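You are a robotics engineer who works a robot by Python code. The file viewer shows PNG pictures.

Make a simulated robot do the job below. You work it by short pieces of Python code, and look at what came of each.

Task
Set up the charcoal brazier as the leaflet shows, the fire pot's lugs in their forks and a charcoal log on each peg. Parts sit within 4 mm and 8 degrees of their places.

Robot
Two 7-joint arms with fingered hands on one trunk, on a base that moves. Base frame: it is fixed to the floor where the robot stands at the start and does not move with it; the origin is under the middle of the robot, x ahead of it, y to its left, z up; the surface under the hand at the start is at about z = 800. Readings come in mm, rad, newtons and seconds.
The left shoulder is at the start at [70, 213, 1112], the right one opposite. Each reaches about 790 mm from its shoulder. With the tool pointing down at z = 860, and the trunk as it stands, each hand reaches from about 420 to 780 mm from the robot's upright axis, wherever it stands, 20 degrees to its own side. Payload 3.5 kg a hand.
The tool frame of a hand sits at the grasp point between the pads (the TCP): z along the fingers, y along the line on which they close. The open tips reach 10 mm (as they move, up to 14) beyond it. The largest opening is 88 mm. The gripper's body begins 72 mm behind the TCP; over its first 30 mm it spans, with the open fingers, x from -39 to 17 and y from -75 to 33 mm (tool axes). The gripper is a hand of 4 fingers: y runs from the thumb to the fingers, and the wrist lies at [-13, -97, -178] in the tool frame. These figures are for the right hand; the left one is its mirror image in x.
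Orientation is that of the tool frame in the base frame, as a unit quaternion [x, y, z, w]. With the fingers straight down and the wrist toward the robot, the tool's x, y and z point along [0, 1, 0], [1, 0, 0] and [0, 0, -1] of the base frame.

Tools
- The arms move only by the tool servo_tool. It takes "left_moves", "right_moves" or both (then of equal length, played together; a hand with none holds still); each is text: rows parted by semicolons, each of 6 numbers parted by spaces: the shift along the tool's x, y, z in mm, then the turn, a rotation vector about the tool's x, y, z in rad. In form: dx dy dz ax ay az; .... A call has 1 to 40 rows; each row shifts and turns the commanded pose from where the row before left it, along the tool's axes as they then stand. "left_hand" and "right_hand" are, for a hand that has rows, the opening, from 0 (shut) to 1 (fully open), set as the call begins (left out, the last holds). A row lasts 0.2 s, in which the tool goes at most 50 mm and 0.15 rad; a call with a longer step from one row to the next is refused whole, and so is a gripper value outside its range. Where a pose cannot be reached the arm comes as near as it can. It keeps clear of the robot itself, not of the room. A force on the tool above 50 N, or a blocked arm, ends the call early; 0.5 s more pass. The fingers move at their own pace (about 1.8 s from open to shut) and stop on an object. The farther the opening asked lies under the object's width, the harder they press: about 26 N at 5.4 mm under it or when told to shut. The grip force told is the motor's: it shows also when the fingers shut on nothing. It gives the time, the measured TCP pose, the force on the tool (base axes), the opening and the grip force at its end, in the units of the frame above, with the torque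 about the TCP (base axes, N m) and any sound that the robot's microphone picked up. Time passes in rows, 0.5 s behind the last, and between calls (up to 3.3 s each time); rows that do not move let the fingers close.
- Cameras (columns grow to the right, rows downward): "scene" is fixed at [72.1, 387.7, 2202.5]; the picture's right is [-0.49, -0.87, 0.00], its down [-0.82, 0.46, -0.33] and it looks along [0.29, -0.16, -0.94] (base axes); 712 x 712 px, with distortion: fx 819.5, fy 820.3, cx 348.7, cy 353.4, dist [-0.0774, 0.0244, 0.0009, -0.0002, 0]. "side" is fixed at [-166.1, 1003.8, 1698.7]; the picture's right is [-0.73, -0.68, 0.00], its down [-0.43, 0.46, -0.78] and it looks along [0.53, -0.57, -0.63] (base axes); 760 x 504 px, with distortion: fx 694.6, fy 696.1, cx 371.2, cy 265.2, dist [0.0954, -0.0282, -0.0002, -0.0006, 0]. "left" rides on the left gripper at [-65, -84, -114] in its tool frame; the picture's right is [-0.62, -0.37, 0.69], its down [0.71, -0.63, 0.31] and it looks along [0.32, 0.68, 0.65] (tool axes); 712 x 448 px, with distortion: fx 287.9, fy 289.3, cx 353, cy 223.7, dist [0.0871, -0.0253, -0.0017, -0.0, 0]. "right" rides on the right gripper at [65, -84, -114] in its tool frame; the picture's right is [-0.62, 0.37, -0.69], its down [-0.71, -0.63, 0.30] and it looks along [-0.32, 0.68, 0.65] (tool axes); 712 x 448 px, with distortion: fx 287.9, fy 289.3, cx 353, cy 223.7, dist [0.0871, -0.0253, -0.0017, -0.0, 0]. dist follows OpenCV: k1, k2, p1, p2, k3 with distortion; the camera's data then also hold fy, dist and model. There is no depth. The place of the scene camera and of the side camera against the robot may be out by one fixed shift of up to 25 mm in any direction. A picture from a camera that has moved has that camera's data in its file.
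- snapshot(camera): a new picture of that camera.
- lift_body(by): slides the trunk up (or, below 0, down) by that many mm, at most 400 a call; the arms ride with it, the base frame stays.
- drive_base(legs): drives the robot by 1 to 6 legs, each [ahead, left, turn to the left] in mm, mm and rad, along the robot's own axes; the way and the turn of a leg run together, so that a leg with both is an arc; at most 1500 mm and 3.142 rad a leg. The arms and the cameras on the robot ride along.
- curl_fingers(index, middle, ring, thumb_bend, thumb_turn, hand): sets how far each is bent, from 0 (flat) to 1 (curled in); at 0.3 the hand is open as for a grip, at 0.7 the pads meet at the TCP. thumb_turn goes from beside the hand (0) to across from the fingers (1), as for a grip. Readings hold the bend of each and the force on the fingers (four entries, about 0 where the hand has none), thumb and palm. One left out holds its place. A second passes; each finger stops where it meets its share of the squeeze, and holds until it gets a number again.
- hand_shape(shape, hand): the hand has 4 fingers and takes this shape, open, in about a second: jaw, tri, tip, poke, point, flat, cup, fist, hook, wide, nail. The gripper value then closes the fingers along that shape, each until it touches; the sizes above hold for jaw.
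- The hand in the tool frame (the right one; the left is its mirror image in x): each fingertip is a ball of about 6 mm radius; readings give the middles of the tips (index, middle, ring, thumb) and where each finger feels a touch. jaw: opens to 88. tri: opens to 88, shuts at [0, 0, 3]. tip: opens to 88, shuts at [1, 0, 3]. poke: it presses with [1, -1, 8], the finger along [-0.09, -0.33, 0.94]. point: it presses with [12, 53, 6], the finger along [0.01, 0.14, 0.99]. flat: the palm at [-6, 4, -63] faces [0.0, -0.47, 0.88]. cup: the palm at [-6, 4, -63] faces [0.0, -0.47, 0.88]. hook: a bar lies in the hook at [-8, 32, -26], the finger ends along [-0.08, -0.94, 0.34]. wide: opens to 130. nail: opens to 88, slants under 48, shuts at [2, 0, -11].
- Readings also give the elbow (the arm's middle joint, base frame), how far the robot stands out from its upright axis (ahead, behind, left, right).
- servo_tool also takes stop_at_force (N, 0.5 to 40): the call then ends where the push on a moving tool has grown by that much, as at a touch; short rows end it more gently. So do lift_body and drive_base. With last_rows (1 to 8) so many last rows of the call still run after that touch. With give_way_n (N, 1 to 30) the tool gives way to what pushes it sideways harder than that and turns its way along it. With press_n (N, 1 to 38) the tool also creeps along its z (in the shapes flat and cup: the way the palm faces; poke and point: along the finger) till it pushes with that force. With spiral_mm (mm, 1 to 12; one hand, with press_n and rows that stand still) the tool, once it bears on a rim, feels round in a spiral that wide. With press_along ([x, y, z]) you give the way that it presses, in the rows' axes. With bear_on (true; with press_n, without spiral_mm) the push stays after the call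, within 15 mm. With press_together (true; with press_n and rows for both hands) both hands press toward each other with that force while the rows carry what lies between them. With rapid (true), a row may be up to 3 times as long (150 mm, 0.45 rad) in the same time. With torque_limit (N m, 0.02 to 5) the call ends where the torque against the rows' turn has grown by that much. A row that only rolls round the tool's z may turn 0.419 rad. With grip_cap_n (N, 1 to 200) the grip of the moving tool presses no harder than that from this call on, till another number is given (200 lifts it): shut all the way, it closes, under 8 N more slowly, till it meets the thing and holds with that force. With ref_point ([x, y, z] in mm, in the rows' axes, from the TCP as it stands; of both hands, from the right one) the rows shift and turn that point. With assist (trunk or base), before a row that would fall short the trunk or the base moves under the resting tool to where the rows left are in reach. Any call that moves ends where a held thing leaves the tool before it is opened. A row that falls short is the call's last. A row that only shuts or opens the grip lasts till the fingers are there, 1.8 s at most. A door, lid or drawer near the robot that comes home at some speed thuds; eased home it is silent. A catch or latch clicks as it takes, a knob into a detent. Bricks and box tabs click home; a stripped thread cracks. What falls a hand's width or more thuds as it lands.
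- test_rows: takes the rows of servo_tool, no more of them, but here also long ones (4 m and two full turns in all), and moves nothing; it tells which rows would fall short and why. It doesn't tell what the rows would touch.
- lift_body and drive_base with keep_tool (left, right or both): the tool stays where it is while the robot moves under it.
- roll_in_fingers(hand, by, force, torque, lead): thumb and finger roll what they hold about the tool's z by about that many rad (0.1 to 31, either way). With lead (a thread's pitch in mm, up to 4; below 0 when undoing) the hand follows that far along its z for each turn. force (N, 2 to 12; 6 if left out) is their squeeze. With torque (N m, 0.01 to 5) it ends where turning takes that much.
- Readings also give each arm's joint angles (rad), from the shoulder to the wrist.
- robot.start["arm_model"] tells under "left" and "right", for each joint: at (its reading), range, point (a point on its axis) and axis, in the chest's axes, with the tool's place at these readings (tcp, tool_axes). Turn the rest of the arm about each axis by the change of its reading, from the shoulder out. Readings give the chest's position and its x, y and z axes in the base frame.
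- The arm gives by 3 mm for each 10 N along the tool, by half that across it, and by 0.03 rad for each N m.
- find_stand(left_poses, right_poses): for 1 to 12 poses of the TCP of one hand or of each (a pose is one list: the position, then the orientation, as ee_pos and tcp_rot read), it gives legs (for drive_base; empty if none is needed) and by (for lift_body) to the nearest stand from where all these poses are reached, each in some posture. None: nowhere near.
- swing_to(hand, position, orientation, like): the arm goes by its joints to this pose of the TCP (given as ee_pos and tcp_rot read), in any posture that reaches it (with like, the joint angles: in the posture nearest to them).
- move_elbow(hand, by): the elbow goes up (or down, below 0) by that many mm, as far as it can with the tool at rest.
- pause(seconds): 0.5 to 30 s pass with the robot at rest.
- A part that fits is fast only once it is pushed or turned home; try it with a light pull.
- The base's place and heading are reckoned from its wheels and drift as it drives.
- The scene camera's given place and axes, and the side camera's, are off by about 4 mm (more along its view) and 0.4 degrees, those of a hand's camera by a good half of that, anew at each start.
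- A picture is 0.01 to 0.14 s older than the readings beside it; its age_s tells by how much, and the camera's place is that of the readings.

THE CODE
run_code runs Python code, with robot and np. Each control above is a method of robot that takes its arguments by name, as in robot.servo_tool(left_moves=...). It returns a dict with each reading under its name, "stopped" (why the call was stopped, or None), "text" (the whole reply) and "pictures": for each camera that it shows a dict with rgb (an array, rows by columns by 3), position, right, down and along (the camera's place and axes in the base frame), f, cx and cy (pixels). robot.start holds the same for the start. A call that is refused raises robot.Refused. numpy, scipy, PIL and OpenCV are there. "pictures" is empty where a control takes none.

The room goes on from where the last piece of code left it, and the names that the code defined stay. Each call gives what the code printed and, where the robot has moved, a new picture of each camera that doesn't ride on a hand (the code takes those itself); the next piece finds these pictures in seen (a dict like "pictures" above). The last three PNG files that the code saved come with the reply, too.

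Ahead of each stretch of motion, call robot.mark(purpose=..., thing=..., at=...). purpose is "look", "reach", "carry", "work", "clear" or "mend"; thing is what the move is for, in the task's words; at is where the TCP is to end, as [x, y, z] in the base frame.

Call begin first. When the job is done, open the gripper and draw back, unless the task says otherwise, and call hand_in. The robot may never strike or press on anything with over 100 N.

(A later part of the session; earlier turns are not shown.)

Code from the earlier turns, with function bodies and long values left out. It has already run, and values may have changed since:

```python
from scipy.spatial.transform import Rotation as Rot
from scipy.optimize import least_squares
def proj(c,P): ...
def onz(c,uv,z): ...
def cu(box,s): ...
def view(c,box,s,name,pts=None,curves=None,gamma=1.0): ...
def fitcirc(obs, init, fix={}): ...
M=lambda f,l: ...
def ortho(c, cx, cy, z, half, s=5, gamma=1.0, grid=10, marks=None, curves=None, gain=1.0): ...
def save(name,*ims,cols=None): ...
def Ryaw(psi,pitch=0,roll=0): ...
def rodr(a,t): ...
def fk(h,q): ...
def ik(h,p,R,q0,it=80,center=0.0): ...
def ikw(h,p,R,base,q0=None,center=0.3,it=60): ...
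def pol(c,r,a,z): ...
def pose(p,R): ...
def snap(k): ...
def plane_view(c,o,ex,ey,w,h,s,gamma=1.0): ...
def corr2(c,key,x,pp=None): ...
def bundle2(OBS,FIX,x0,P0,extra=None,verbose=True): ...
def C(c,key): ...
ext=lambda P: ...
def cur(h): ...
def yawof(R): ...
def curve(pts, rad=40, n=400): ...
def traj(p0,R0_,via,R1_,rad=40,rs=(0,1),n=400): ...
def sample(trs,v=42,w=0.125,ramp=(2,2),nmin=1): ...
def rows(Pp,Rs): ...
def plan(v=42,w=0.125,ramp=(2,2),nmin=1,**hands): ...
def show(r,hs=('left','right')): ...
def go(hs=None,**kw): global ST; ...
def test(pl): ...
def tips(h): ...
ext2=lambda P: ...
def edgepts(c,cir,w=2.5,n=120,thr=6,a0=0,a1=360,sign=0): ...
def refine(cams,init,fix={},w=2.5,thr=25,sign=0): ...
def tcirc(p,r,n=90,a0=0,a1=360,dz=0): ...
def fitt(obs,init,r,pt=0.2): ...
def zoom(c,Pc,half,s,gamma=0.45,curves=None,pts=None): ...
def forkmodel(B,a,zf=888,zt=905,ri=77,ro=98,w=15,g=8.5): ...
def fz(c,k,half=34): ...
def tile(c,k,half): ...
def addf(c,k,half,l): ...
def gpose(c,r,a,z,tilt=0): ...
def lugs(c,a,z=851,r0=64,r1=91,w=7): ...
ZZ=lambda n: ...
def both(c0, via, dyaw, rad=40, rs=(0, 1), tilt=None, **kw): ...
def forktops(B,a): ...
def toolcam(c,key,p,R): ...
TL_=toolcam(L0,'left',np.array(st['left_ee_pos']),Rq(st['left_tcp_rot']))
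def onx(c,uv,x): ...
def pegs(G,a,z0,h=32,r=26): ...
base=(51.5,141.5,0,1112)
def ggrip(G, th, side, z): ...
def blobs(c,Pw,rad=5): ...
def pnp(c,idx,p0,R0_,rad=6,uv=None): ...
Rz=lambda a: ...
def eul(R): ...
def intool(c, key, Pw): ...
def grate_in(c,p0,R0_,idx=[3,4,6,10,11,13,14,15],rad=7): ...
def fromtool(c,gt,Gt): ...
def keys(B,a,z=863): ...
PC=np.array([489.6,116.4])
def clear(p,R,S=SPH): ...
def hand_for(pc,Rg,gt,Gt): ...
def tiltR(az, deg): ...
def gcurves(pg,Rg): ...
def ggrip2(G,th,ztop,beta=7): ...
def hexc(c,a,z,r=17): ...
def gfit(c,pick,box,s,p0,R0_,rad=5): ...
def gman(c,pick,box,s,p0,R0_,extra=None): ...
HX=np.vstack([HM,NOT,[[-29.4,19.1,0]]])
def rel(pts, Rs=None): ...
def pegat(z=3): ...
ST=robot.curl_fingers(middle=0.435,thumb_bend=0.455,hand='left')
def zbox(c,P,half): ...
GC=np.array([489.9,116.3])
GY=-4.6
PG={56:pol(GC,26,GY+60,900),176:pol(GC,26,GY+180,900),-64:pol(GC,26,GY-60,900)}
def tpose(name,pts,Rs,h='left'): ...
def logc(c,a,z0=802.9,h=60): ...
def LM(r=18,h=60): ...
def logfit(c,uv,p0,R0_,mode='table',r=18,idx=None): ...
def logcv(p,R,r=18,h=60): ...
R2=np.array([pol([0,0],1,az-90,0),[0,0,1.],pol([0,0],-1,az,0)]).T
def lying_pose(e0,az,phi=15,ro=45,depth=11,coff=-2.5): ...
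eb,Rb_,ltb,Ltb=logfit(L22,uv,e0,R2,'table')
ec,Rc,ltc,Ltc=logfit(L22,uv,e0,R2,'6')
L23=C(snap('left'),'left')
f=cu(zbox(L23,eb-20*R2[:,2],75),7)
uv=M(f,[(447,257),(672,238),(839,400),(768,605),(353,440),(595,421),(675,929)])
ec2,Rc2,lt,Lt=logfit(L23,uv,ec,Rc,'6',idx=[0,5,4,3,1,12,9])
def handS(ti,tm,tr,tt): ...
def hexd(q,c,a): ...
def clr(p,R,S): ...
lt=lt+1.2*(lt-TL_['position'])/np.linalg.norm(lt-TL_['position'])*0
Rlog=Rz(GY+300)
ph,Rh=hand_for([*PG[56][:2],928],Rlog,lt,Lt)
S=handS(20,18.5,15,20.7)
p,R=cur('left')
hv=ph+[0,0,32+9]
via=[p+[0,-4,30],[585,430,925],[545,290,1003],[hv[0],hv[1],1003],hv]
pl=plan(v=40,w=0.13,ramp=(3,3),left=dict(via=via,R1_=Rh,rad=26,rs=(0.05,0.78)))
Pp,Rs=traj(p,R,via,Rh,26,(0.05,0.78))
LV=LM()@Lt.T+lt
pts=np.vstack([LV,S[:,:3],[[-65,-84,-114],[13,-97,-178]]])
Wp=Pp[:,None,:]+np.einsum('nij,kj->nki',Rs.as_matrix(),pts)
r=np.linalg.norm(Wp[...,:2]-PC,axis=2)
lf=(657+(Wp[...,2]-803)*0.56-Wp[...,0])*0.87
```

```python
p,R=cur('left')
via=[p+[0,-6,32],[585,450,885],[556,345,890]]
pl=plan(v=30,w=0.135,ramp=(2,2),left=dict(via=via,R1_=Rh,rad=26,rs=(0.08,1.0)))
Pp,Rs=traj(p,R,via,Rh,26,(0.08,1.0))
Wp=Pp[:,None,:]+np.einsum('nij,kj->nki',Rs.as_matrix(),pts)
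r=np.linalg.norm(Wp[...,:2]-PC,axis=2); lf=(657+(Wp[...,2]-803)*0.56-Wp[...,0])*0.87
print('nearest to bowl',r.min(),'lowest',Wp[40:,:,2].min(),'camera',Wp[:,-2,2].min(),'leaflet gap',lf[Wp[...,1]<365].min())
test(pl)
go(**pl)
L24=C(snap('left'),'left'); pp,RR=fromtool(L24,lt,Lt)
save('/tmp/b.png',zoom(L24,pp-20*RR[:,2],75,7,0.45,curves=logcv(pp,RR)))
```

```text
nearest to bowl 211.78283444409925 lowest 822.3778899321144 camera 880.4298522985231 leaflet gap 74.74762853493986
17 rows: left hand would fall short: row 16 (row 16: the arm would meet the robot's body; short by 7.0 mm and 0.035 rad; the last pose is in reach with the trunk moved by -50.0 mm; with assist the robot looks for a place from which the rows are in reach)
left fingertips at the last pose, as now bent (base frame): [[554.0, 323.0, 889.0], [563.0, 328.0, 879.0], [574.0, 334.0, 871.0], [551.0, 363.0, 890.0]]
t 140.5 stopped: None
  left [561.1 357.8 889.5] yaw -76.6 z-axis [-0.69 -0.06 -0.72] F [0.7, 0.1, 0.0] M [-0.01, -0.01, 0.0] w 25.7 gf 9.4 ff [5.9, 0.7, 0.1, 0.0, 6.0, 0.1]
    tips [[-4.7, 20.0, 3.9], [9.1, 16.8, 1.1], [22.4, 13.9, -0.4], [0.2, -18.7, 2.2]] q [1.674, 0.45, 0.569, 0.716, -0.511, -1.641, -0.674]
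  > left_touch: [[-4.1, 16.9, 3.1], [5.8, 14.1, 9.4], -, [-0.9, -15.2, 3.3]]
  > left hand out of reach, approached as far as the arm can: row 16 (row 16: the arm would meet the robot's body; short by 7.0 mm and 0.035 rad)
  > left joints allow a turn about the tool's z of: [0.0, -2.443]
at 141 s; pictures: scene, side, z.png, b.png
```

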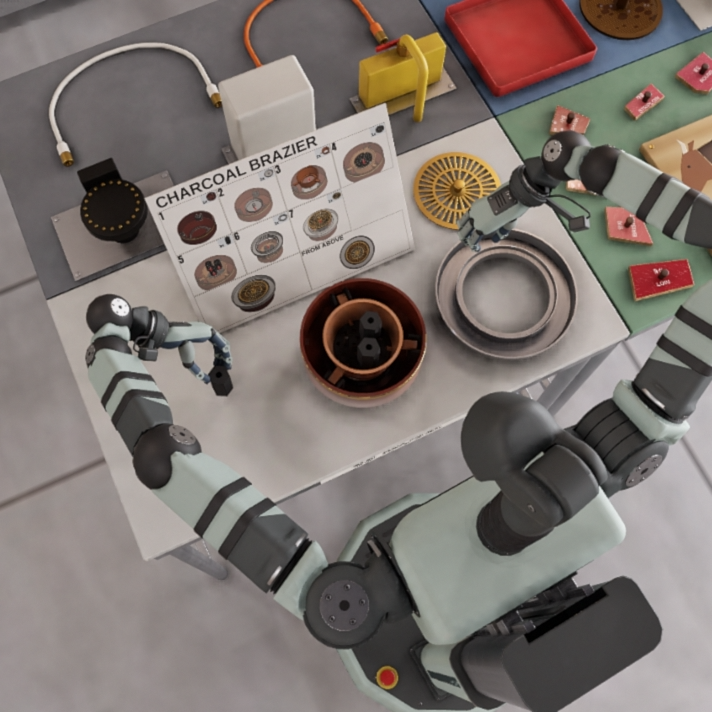

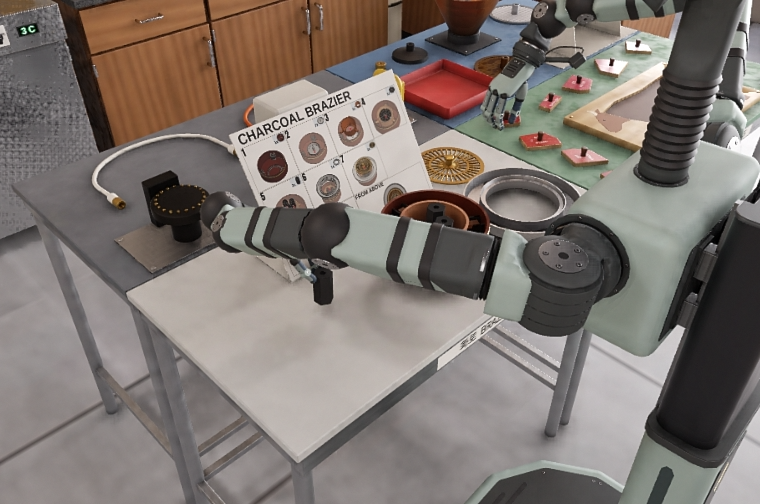

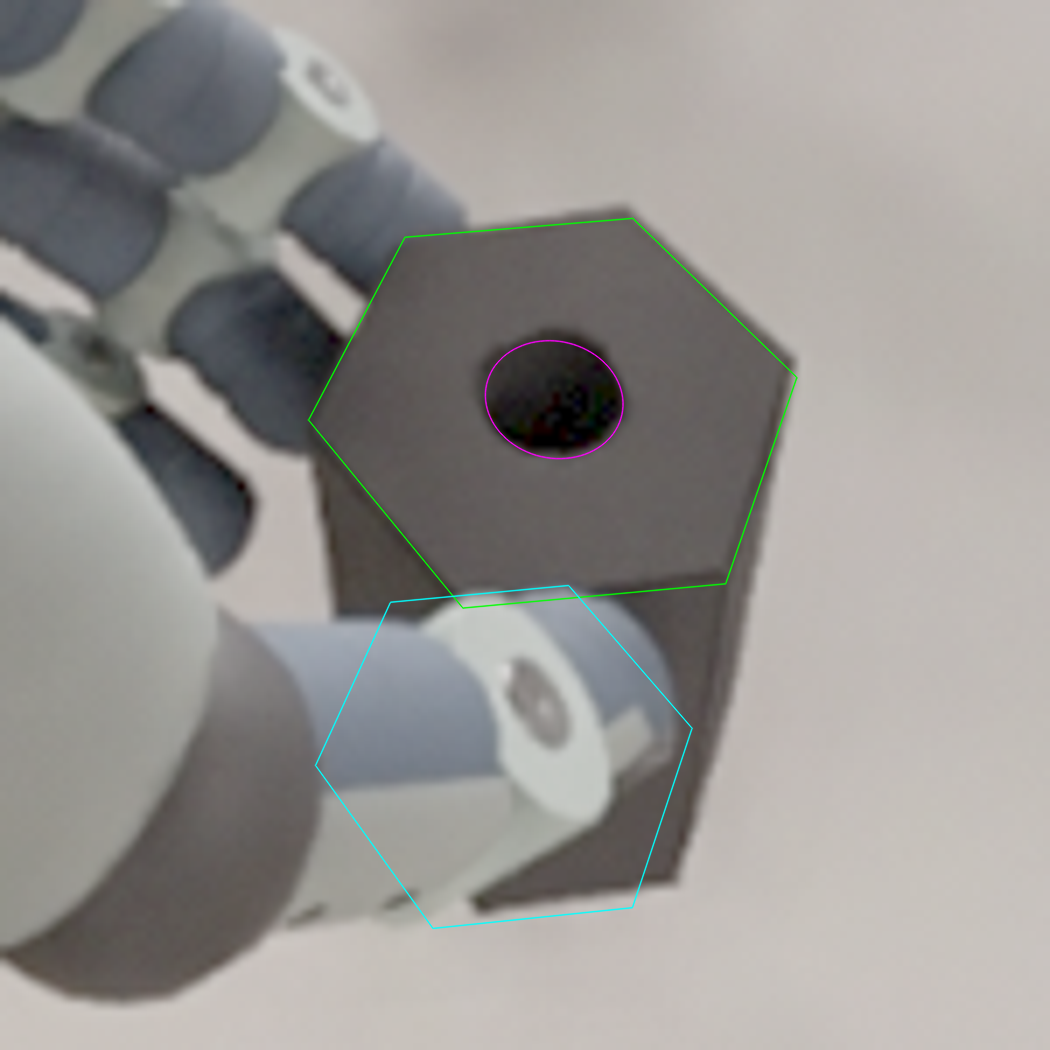

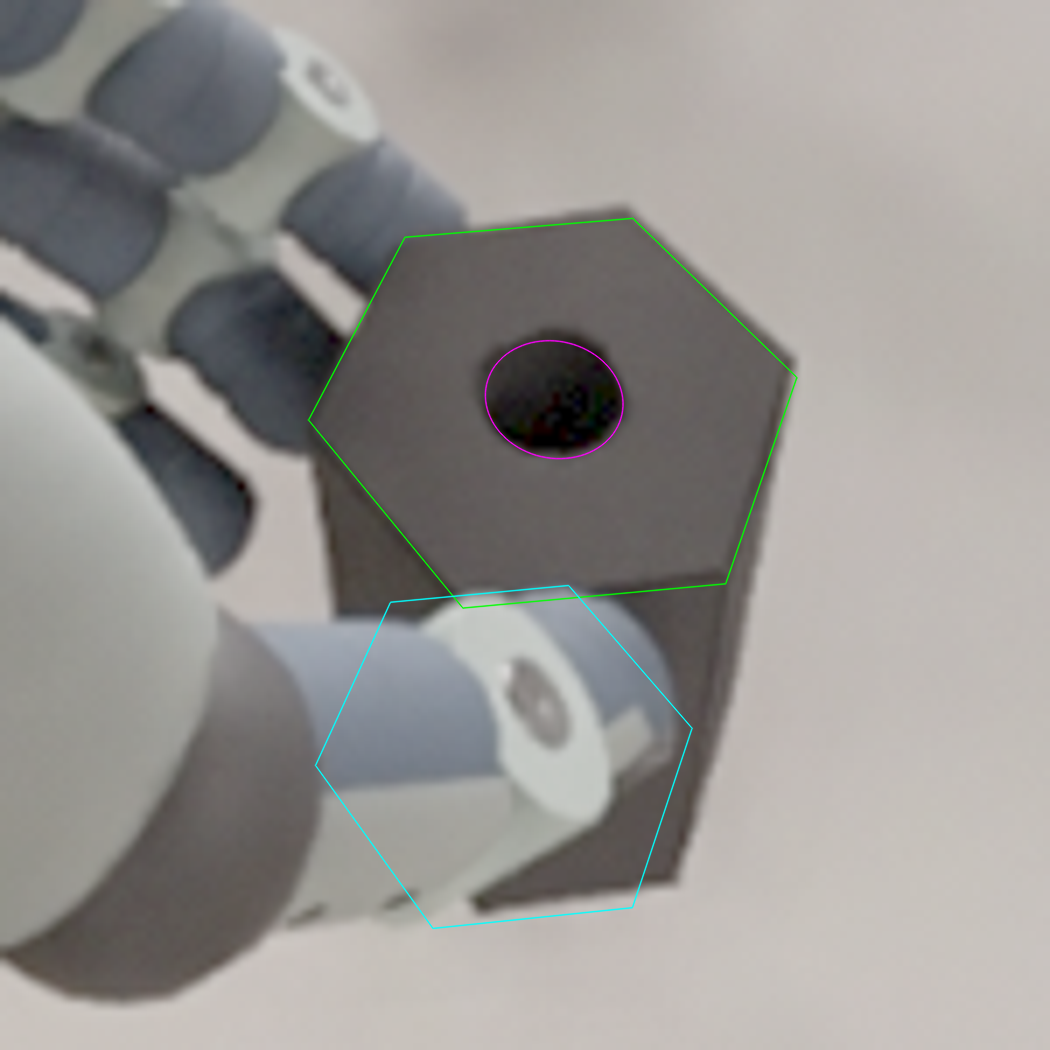

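```python
f=cu(zbox(L24,pp-20*RR[:,2],75),7)
uv=M(f,[(404,237),(626,205),(797,359),(727,570),(308,424),(551,392),(679,885),(476,912),(737,700)])
lp,lR,lt,Lt=logfit(L24,uv,pp,RR,'6',idx=[0,5,4,3,1,12,9,8,10])
save('/tmp/b.png',zoom(L24,pp-20*RR[:,2],75,7,0.45,curves=logcv(lp,lR)))
print('tips in log frame',((np.array(ST['left_fingertips'])-lt)@Lt).round(1))
ph,Rh=hand_for([*PG[56][:2],928],Rlog,lt,Lt); print(ph,yawof(Rh),Rh[:,2])
for up in(10,13,16): print('    up',up,'closed',clr(ph+[0,0,up],Rh,handS(20,17,14,19.5)),'open',clr(ph+[0,0,up],Rh,handS(24,24,24,24)))
p,R=cur('left'); hv=ph+[0,0,32+9]
via=[p+[-8,-12,60],[535,265,1000],[hv[0],hv[1],1000],hv]
pl=plan(v=36,w=0.1,ramp=(3,3),left=dict(via=via,R1_=Rh,rad=26,rs=(0.3,0.9)))
Pp,Rs=traj(p,R,via,Rh,26,(0.3,0.9))
pts=np.vstack([LM()@Lt.T+lt,S[:,:3],[[-65,-84,-114],[13,-97,-178]]])
Wp=Pp[:,None,:]+np.einsum('nij,kj->nki',Rs.as_matrix(),pts)
r=np.linalg.norm(Wp[...,:2]-PC,axis=2); lf=(657+(Wp[...,2]-803)*0.56-Wp[...,0])*0.87
print('lowest over bowl ring',Wp[...,2][(r<112)&(r>55)].min(),'leaflet gap',lf[Wp[...,1]<365].min(),'wrist gap',lf[:,-1].min())
test(pl)
```

```text
log [0, 5, 4, 3, 1, 12, 9, 8, 10] [551.9 356.4 896.5] [-61.72   2.1    2.83] r 18.0 rms 0.25 | in tool [-10.9  -2.3  -0.1] axis [-0.66 -0.09 -0.74] corner [ 0.13  0.96 -0.23]
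tips in log frame [[ 21.4  -3.6  -9.1]
 [ 20.7   9.2 -15.8]
 [ 20.   20.6 -23.3]
 [-14.9  10.8  -7.6]]
[512.87 137.6  920.52] -79.24935339890882 [-0.67 -0.06 -0.74]
    up 10 closed [0.8, 23.1, 20.8, 3.3] open [-1.1, 21.7, 21.3, -0.5]
    up 13 closed [3.0, 24.7, 21.1, 3.4] open [1.2, 23.3, 21.6, -0.4]
    up 16 closed [5.4, 26.5, 21.6, 4.7] open [3.8, 25.1, 22.3, 1.8]
lowest over bowl ring 944.9979105116806 leaflet gap 75.30265798607704 wrist gap 95.28043025101576
12 rows: every row is in reach
left fingertips at the last pose, as now bent (base frame): [[510.0, 117.0, 959.0], [521.0, 123.0, 951.0], [531.0, 129.0, 943.0], [507.0, 156.0, 960.0]]
at 141 s; pictures: scene, side, z.png, b.png
```

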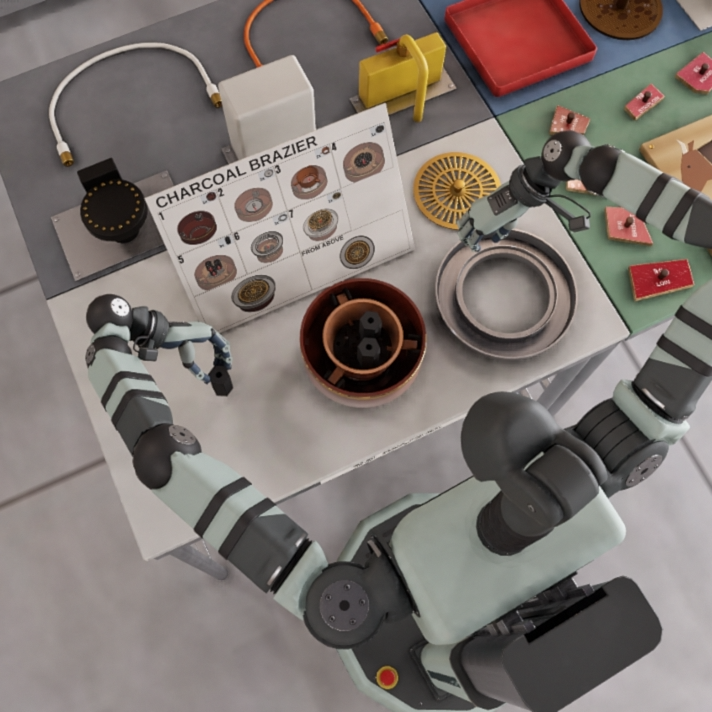

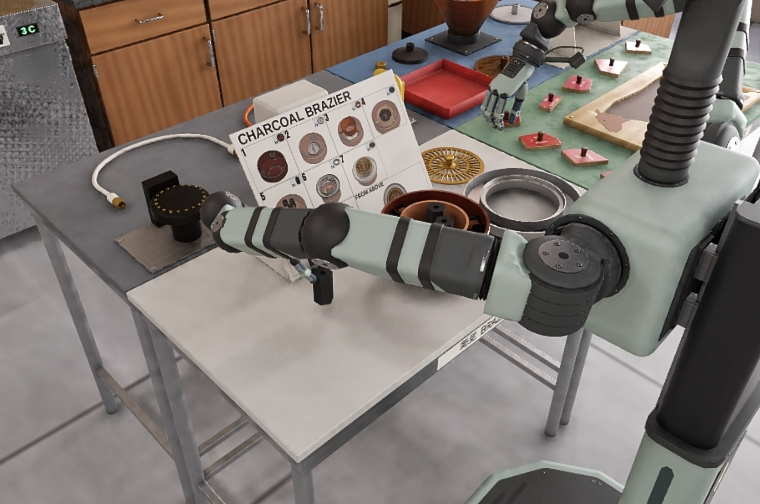

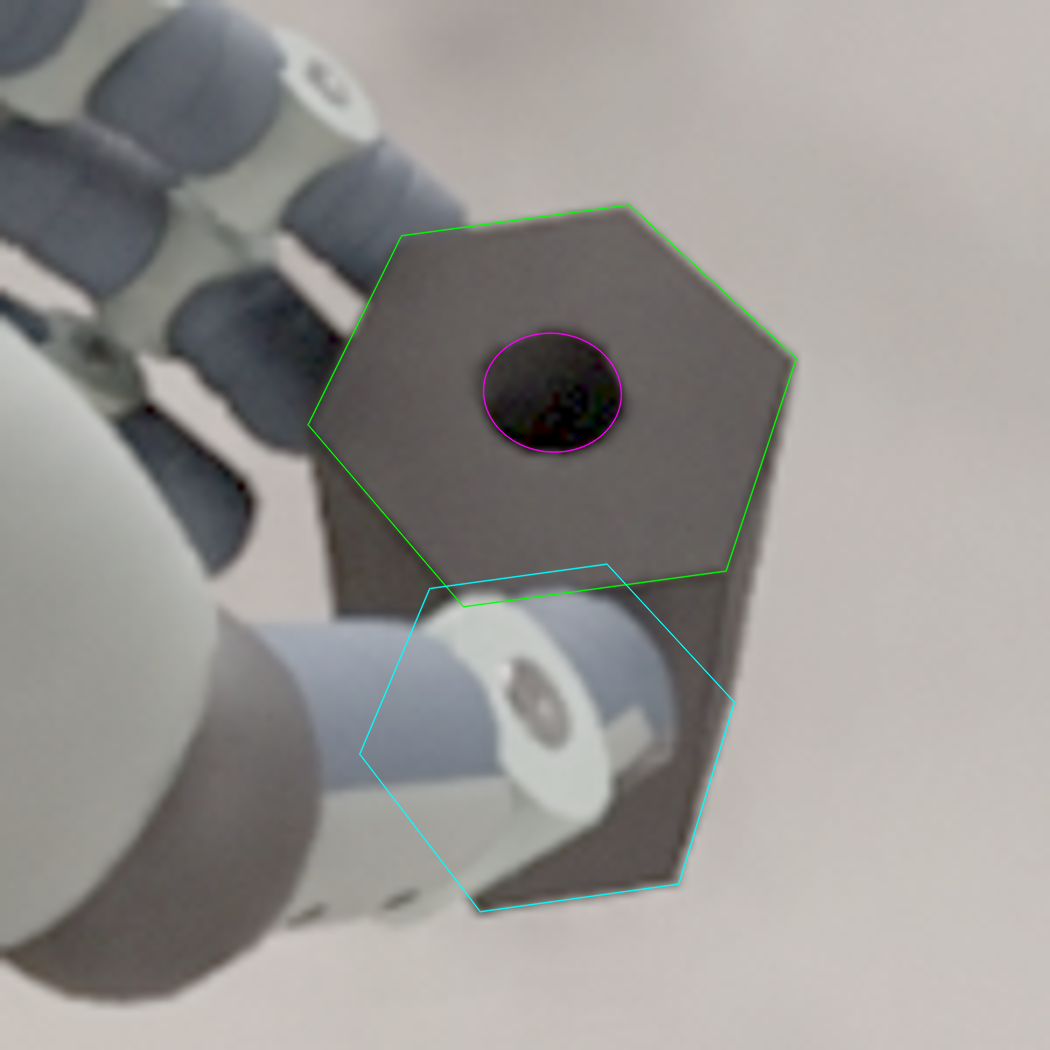

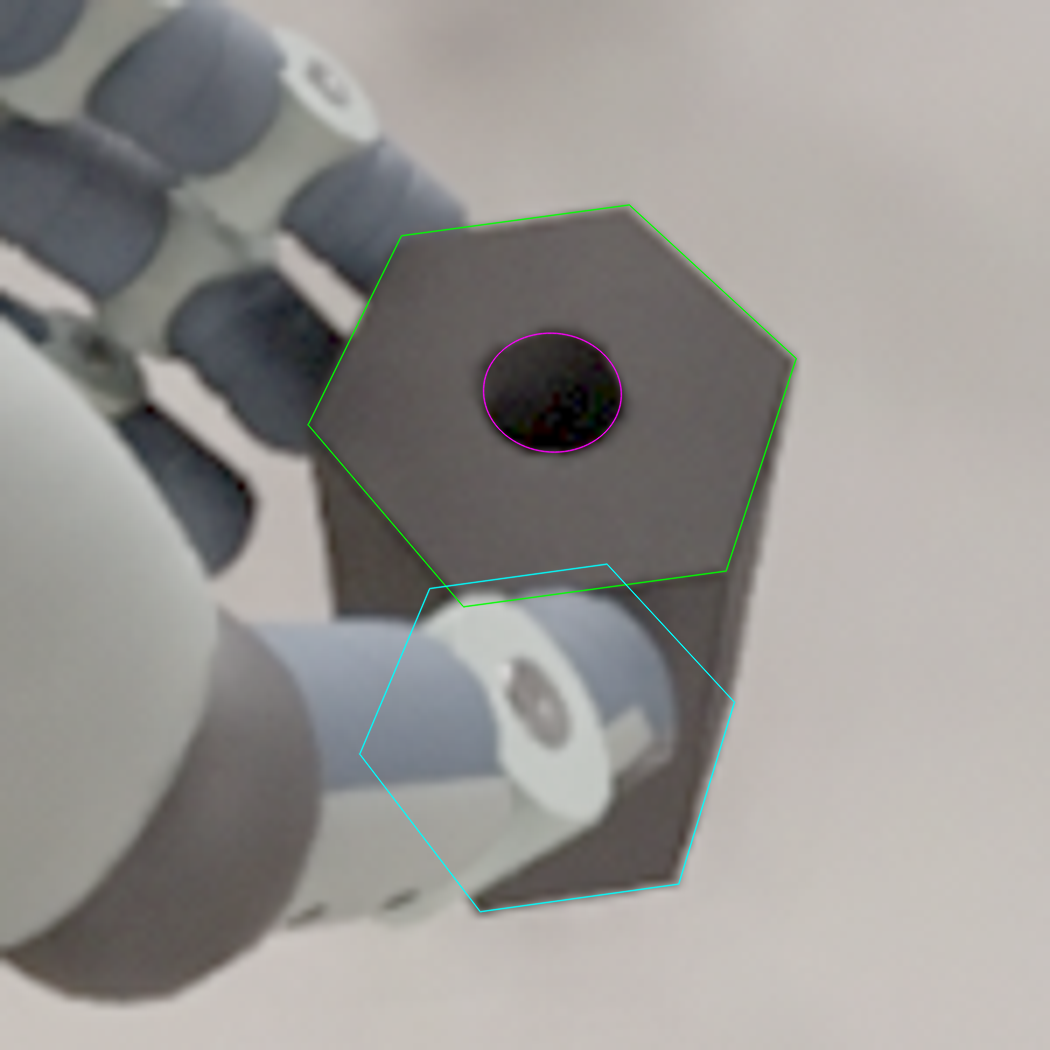

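```python
go(**pl)
L25=C(snap('left'),'left'); R25=C(snap('right'),'right'); Sd=C(snap('side'),'side'); Sc=C(snap('scene'),'scene')
pp,RR=fromtool(L25,lt,Lt); print(pp,eul(RR),'bottom',pp-60*RR[:,2],PG[56])
cv=logcv(pp,RR)+pegs(GC,GY,868)
save('/tmp/a.png',zoom(L25,pp-[0,0,45],100,5,0.5,curves=cv))
save('/tmp/b.png',zoom(R25,pp-[0,0,40],60,7,0.5,curves=cv),zoom(Sd,pp-[0,0,40],35,12,0.45,curves=cv))
```

```text
t 144.2 stopped: None
  left [512.1 138.3 960. ] yaw -79.1 z-axis [-0.67 -0.06 -0.74] F [0.6, -0.2, -0.4] M [0.05, 0.01, -0.01] w 26.1 gf 7.8 ff [2.7, 0.1, 0.0, 0.0, 2.7, 0.0]
    tips [[-5.0, 20.0, 3.9], [9.8, 18.1, 3.0], [22.6, 11.9, 0.3], [-0.1, -20.9, 2.0]] q [1.986, 0.173, 0.564, 1.208, -0.56, -1.171, -0.403]
  > left_touch: [[-4.5, 16.0, 2.2], -, -, [-1.0, -16.0, 2.6]]
  > left joints allow a turn about the tool's z of: [0.524, -1.396]
[503.93 136.67 965.58] [-64.59  -0.11   0.2 ] bottom [504.05 136.88 905.58] [504.66 137.7  900.  ]
at 144 s; pictures: scene, side, a.png, z.png, b.png
```

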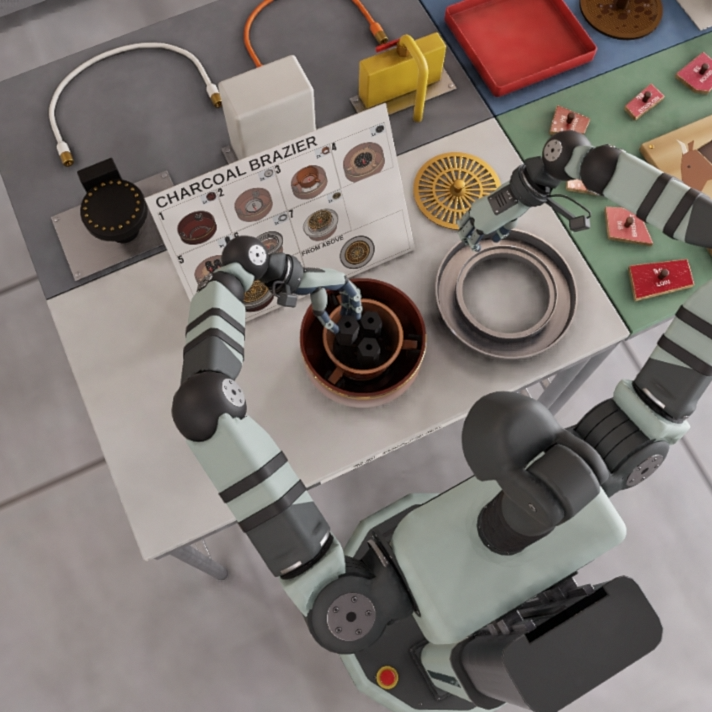

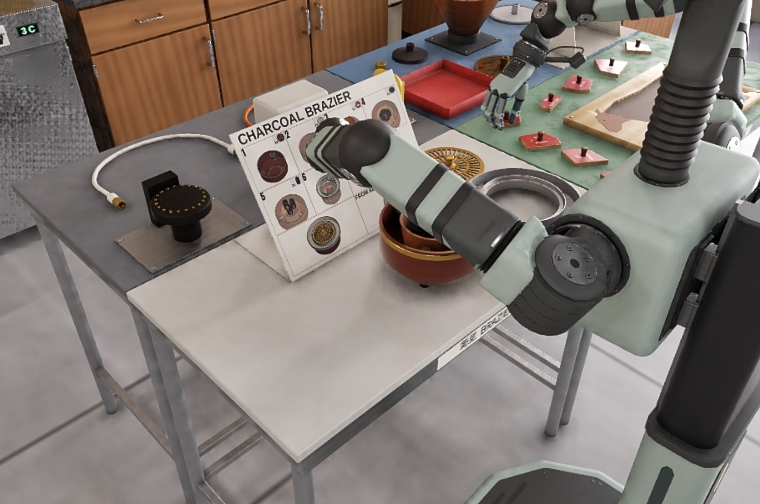

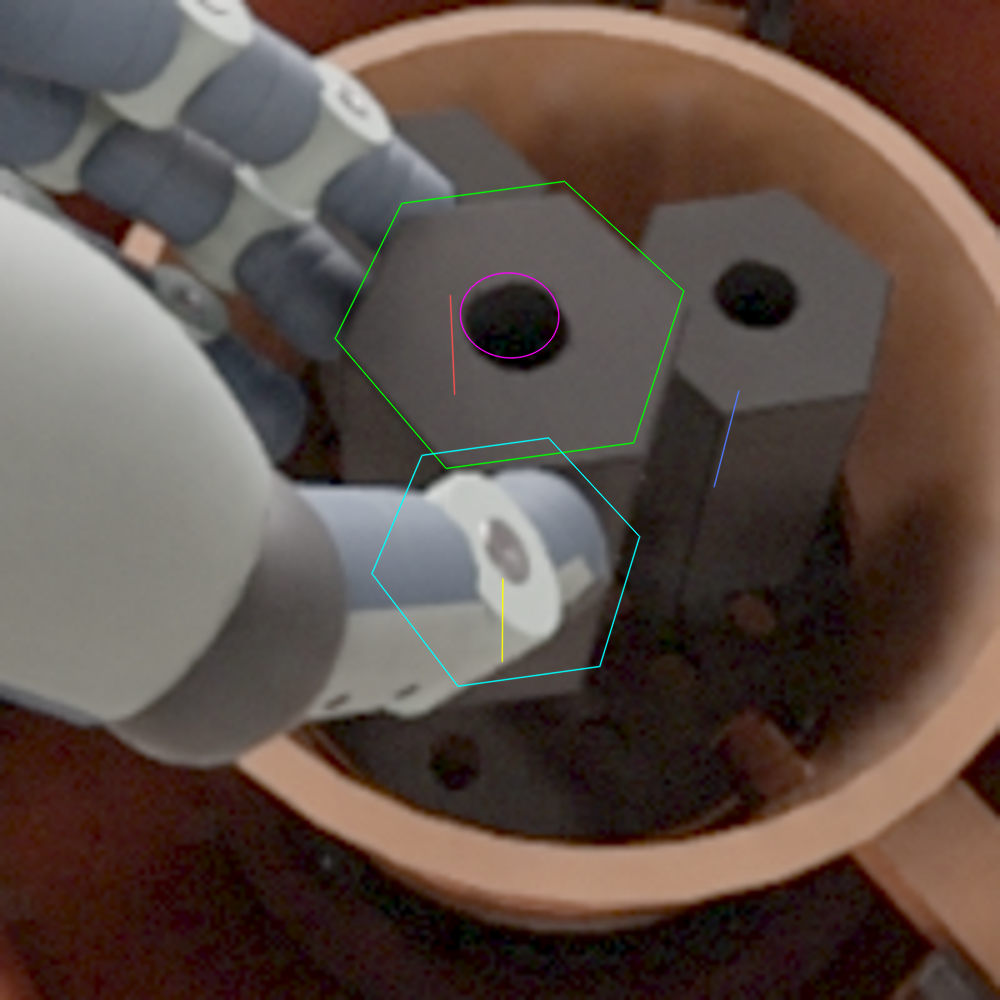

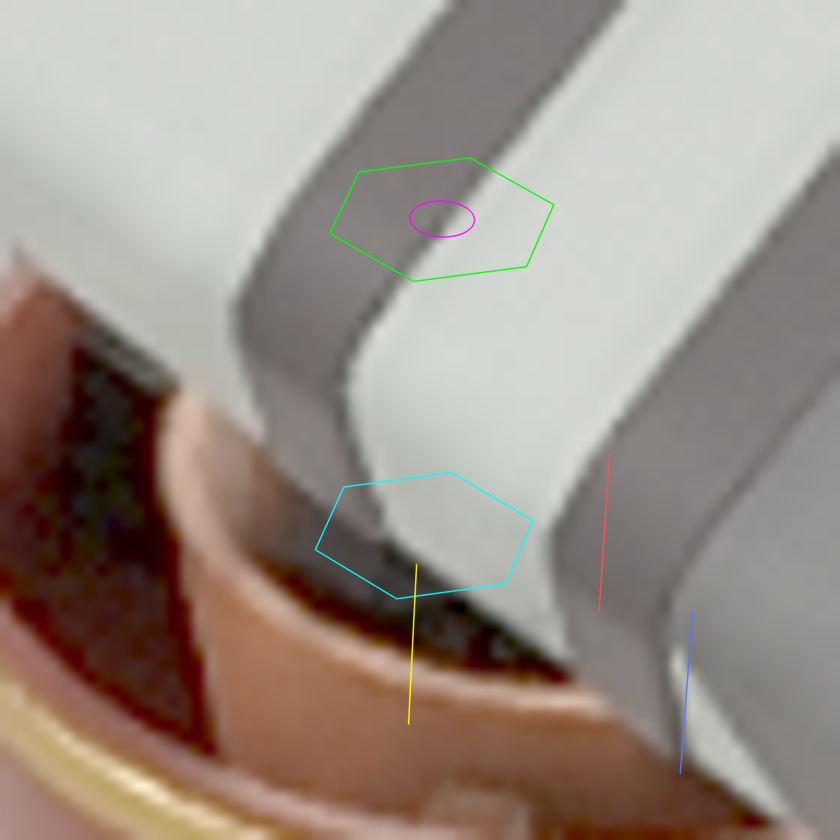

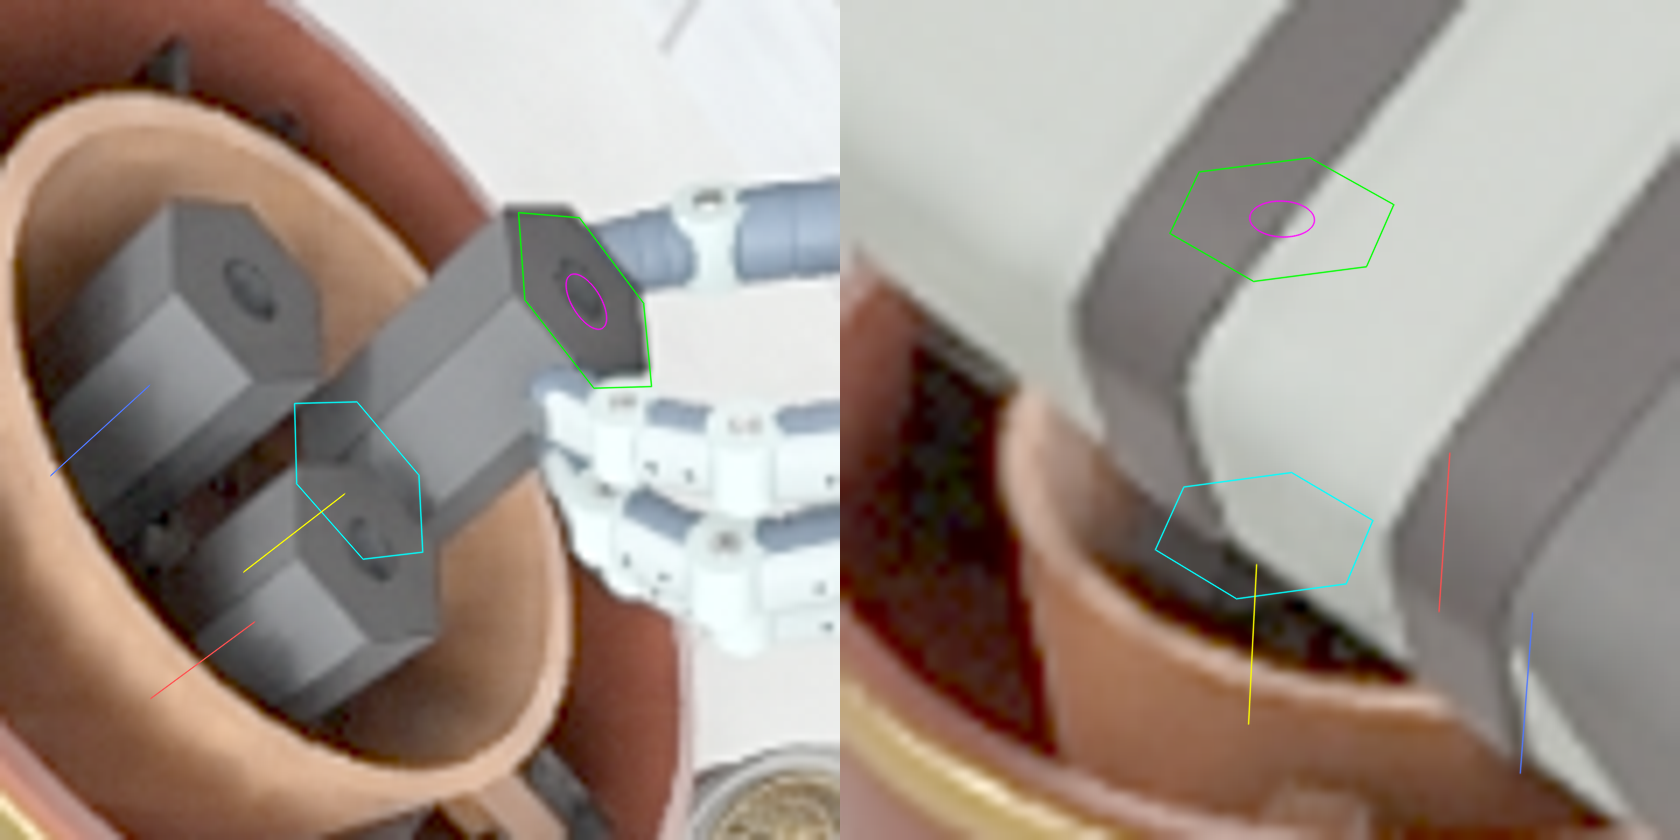

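```python
ub=proj(L25,pp-[0,0,30])[0]; bl=(int(ub[0]-50),int(ub[1]-65))
view(L25,(bl[0],bl[1],bl[0]+135,bl[1]+150),8,'/tmp/a.png',gamma=0.33)
ur=proj(R25,pp-[0,0,30])[0]; br=(int(ur[0]-55),int(ur[1]-38))
view(R25,(br[0],br[1],br[0]+95,br[1]+80),12,'/tmp/b.png',gamma=0.45)
save('/tmp/c.png',zoom(Sc,pp-[0,0,30],30,16,0.4,curves=logcv(pp,RR)))
```

```text
at 144 s; pictures: b.png, z.png, c.png
```

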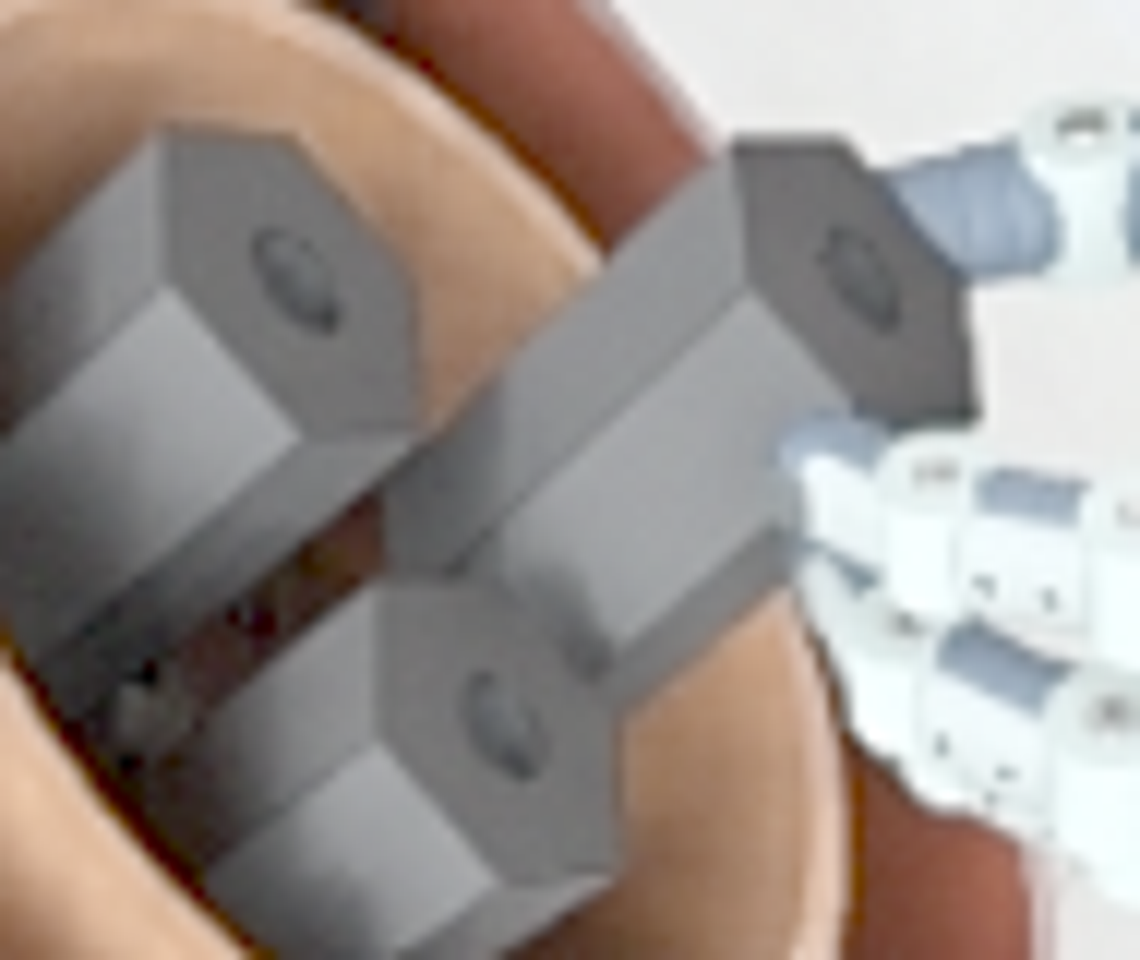

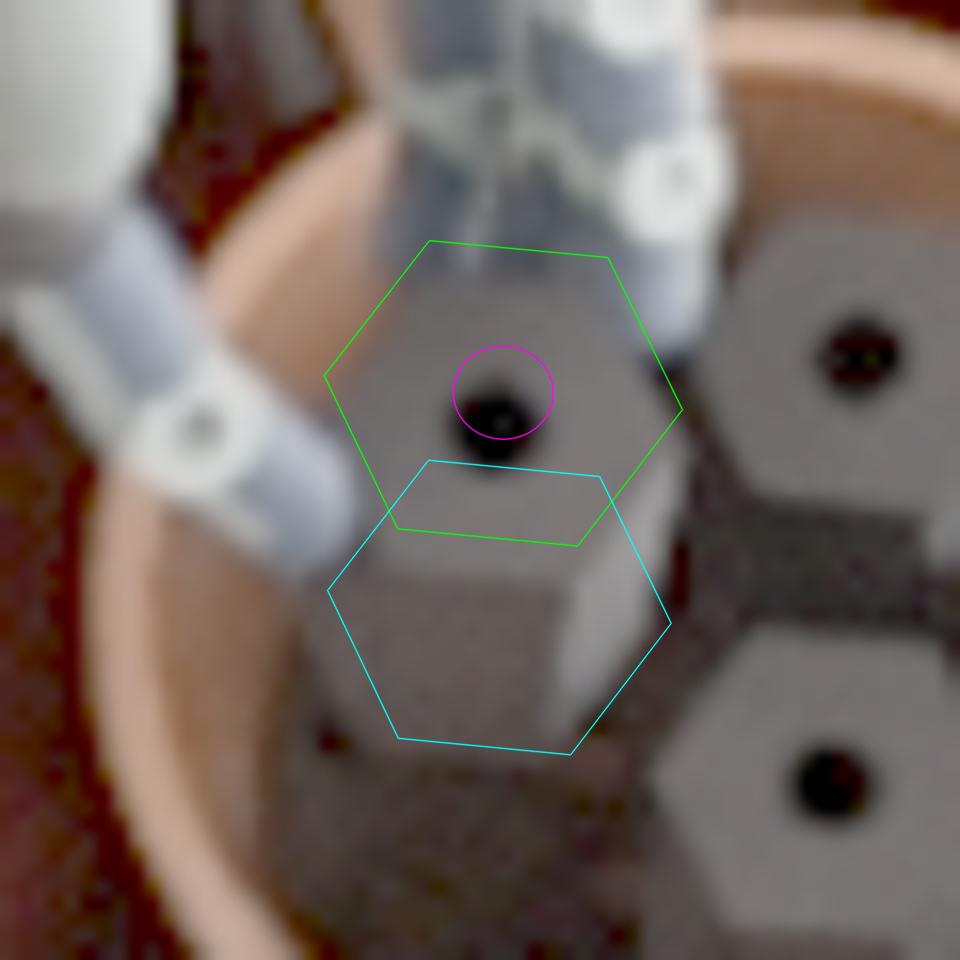

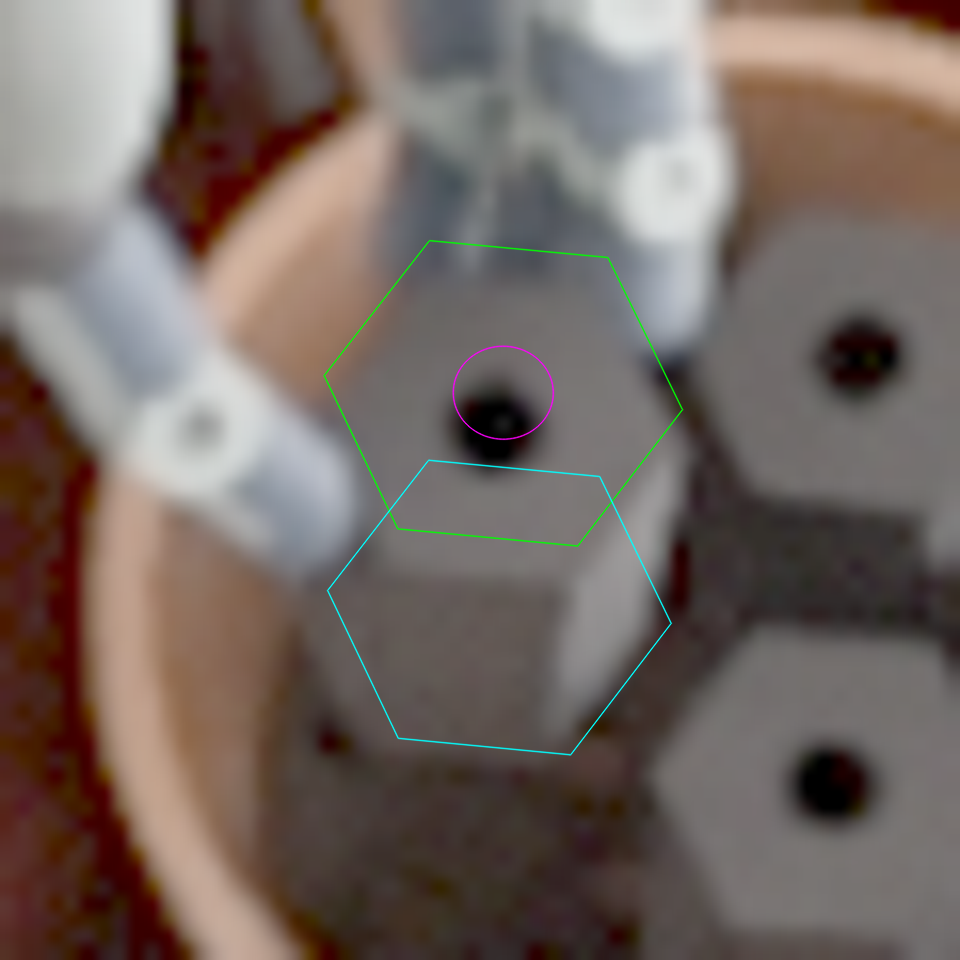

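View /tmp/a.png

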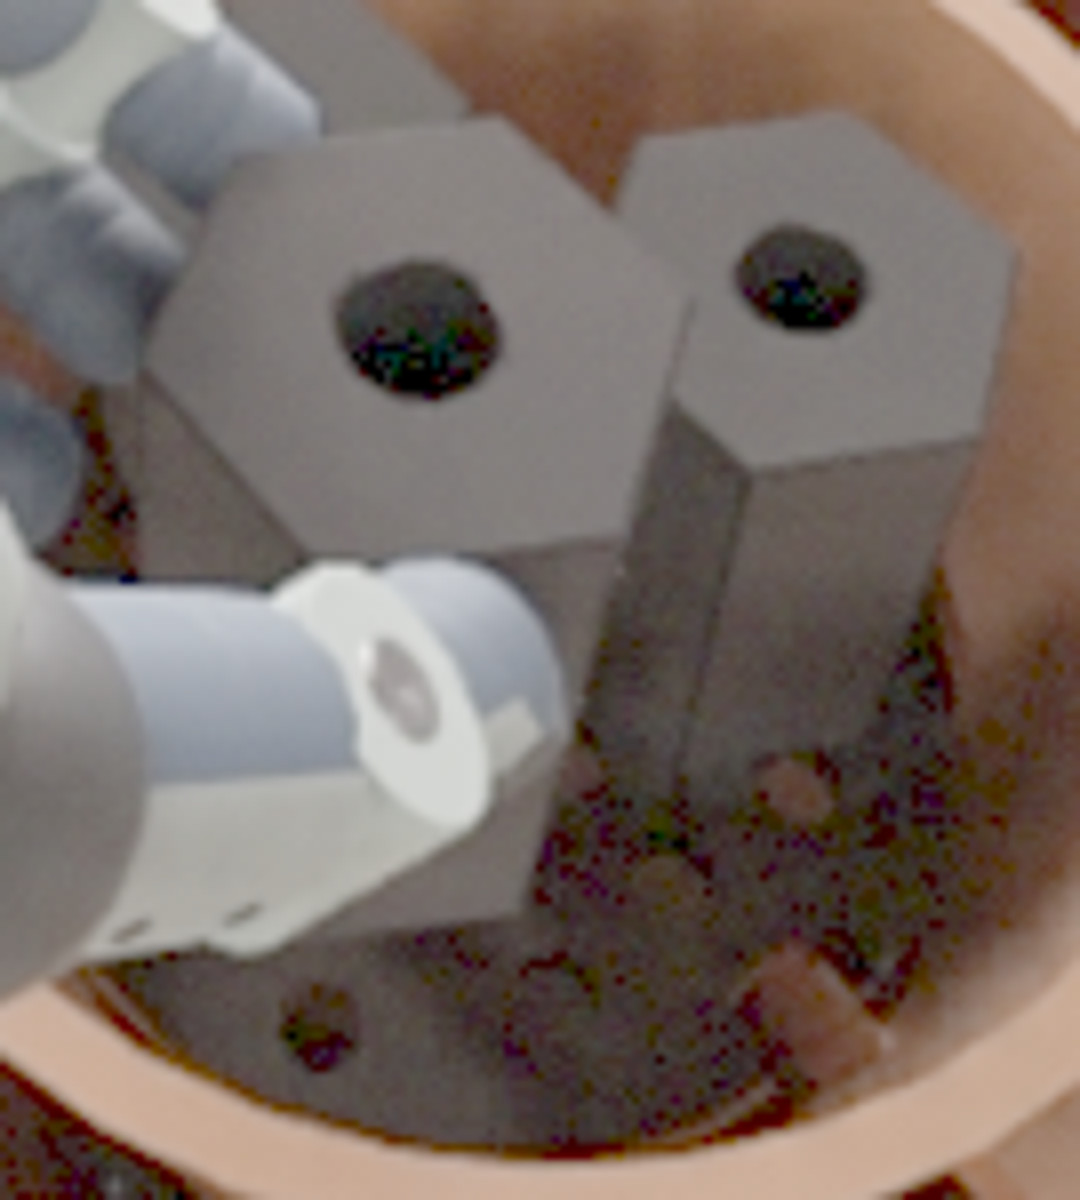

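```python
RIM=np.array([489.3,115.8])
def tie(c,a0,a1):
    ci,e,n=refine([(c,a0,a1)],[*RIM,917,60.7],fix={2:917,3:60.7}); print('rim',ci[:2].round(1),e,n)
    d=dict(c); d['position']=c['position']-np.r_[ci[:2]-RIM,0]; return d
Lq=tie(L25,85,300); Rq_=tie(R25,170,400); Sq=tie(Sc,90,330)
fl=cu(bl,8); fr=cu(br,12); fs=cu(zbox(Sc,pp-[0,0,30],30),16)
def auto(c,uv):
    q=proj(c,LM()@RR.T+pp); return [int(np.argmin(np.linalg.norm(q-u,axis=1))) for u in uv]
obs=[(Lq,M(fl,[(238,156),(501,114),(691,295),(622,538),(139,365),(418,331),(522,914)]),[0,5,4,3,1,12,9],1),
     (Rq_,M(fr,[(731,135),(840,134),(979,419),(748,293),(862,280),(385,492)]),None,1),
     (Sq,M(fs,[(495,427),(572,587),(387,575),(548,745)]),None,0.7)]
obs=[(c,uv,idx or auto(c,uv),w) for c,uv,idx,w in obs]; print([o[2] for o in obs])
def res(v):
    R_=Rot.from_rotvec(v[3:]/50).as_matrix()@RR
    return np.concatenate([w*(proj(c,LM()[idx]@R_.T+pp+v[:3])-uv).ravel() for c,uv,idx,w in obs])
s=least_squares(res,np.zeros(6),loss='soft_l1',f_scale=0.5)
lR=Rot.from_rotvec(s.x[3:]/50).as_matrix()@RR; lp=pp+s.x[:3]
print(lp,eul(lR),'axis',lR[:,2],'bottom',lp-60*lR[:,2],'peg',PG[56]); print(s.fun.round(1))
print('others',[onz(c,np.array([u]),928)[0].round(1) for c,u in((Lq,fl(802,279)),(Rq_,fr(296,279)),(Sq,fs(832,785)),(Rq_,fr(505,726)),(Sq,fs(860,358)))],PG[176],PG[-64])
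print('hole',onz(Lq,np.array([fl(320,1028)]),868), (HX[list(range(17))+[29]]@Rz(GY).T+[*GC,868])[[0,8]], pol(GC,40,GY+60,868))
```

```text
rim [491.9 115.8] 0.45 [101]
rim [490.  117.3] 0.11 [106]
rim [489.5 116.9] 0.93 [89]
[[0, 5, 4, 3, 1, 12, 9], [4, 3, 1, 5, 12, 10], [12, 4, 3, 10]]
[500.96 137.6  964.52] [-62.92  -3.96   1.28] axis [-0.07 -0.02  1.  ] bottom [505.1  138.94 904.68] peg [504.66 137.7  900.  ]
[ 0.  -0.2 -0.6  1.2 -0.   0.3 -0.  -0.4 -0.1  0.2 -0.2  0.  -0.4 -0.2 -0.  -0.1 -0.  -0.1 -0.1 -0.5 -0.1 -0.8 -0.4 -0.3 -0.3 -0.8  0.2  0.1  0.2
 -0.1  0.5 -0.3 -0.3  0.8]
others [array([463.1, 119.2, 928. ]), array([463.1, 119.2, 928. ]), array([463. , 119.6, 928. ]), array([503. ,  93.9, 928. ]), array([502.5,  94.1, 928. ])] [463.98 118.39 900.  ] [501.05  92.81 900.  ]
hole [[512.46 149.8  868.  ]] [[522.26 129.64 868.  ]
 [490.88 151.29 868.  ]] [512.61 149.23 868.  ]
at 144 s; pictures: none, as the robot has not moved
```

```python
p,R=cur('left')
D=[(-0.3,-1.0,2.5),(-0.3,-1.1,5.5),(0,-1.0,8.5),(0.8,-0.8,11.5),(1.8,-0.4,14.5),(2.7,-0.1,17.5),(3.2,0,20),(3.3,0,22)]
go(left_moves=rel([p+[a,b,-c] for a,b,c in D]),stop_at_force=2.0)
L26=C(snap('left'),'left'); R26=C(snap('right'),'right'); Sc=C(snap('scene'),'scene')
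pq=np.array([*PG[56][:2],942.5]); cv=logcv(pq,Rlog)
Rq2=dict(R26); Rq2['position']=R26['position']-[0.7,1.5,0]
save('/tmp/b.png',zoom(Rq2,pq-[0,0,20],60,7,0.5,curves=cv),zoom(Sc,pq-[0,0,20],30,14,0.45,curves=cv))
save('/tmp/a.png',zoom(L26,pq-[0,0,25],100,5,0.45,curves=cv))
```

```text
t 146.3 stopped: None
  left [514.7 138.2 937.1] yaw -79.1 z-axis [-0.67 -0.06 -0.74] F [-0.2, 0.6, 0.2] M [0.03, 0.0, 0.0] w 23.5 gf 2.0 ff [2.6, 0.0, 0.1, 0.0, 2.7, 0.0]
    tips [[-4.6, 19.8, 4.3], [9.1, 16.6, 3.0], [22.6, 11.9, 0.3], [0.0, -21.8, 2.5]] q [1.934, 0.155, 0.55, 1.169, -0.56, -1.159, -0.429]
  > left_touch: [[-4.8, 16.7, 2.7], -, -, [-0.5, -15.7, 2.5]]
  > left joints allow a turn about the tool's z of: [0.349, -1.396]
at 146 s; pictures: scene, side, b.png, z.png, a.png
```

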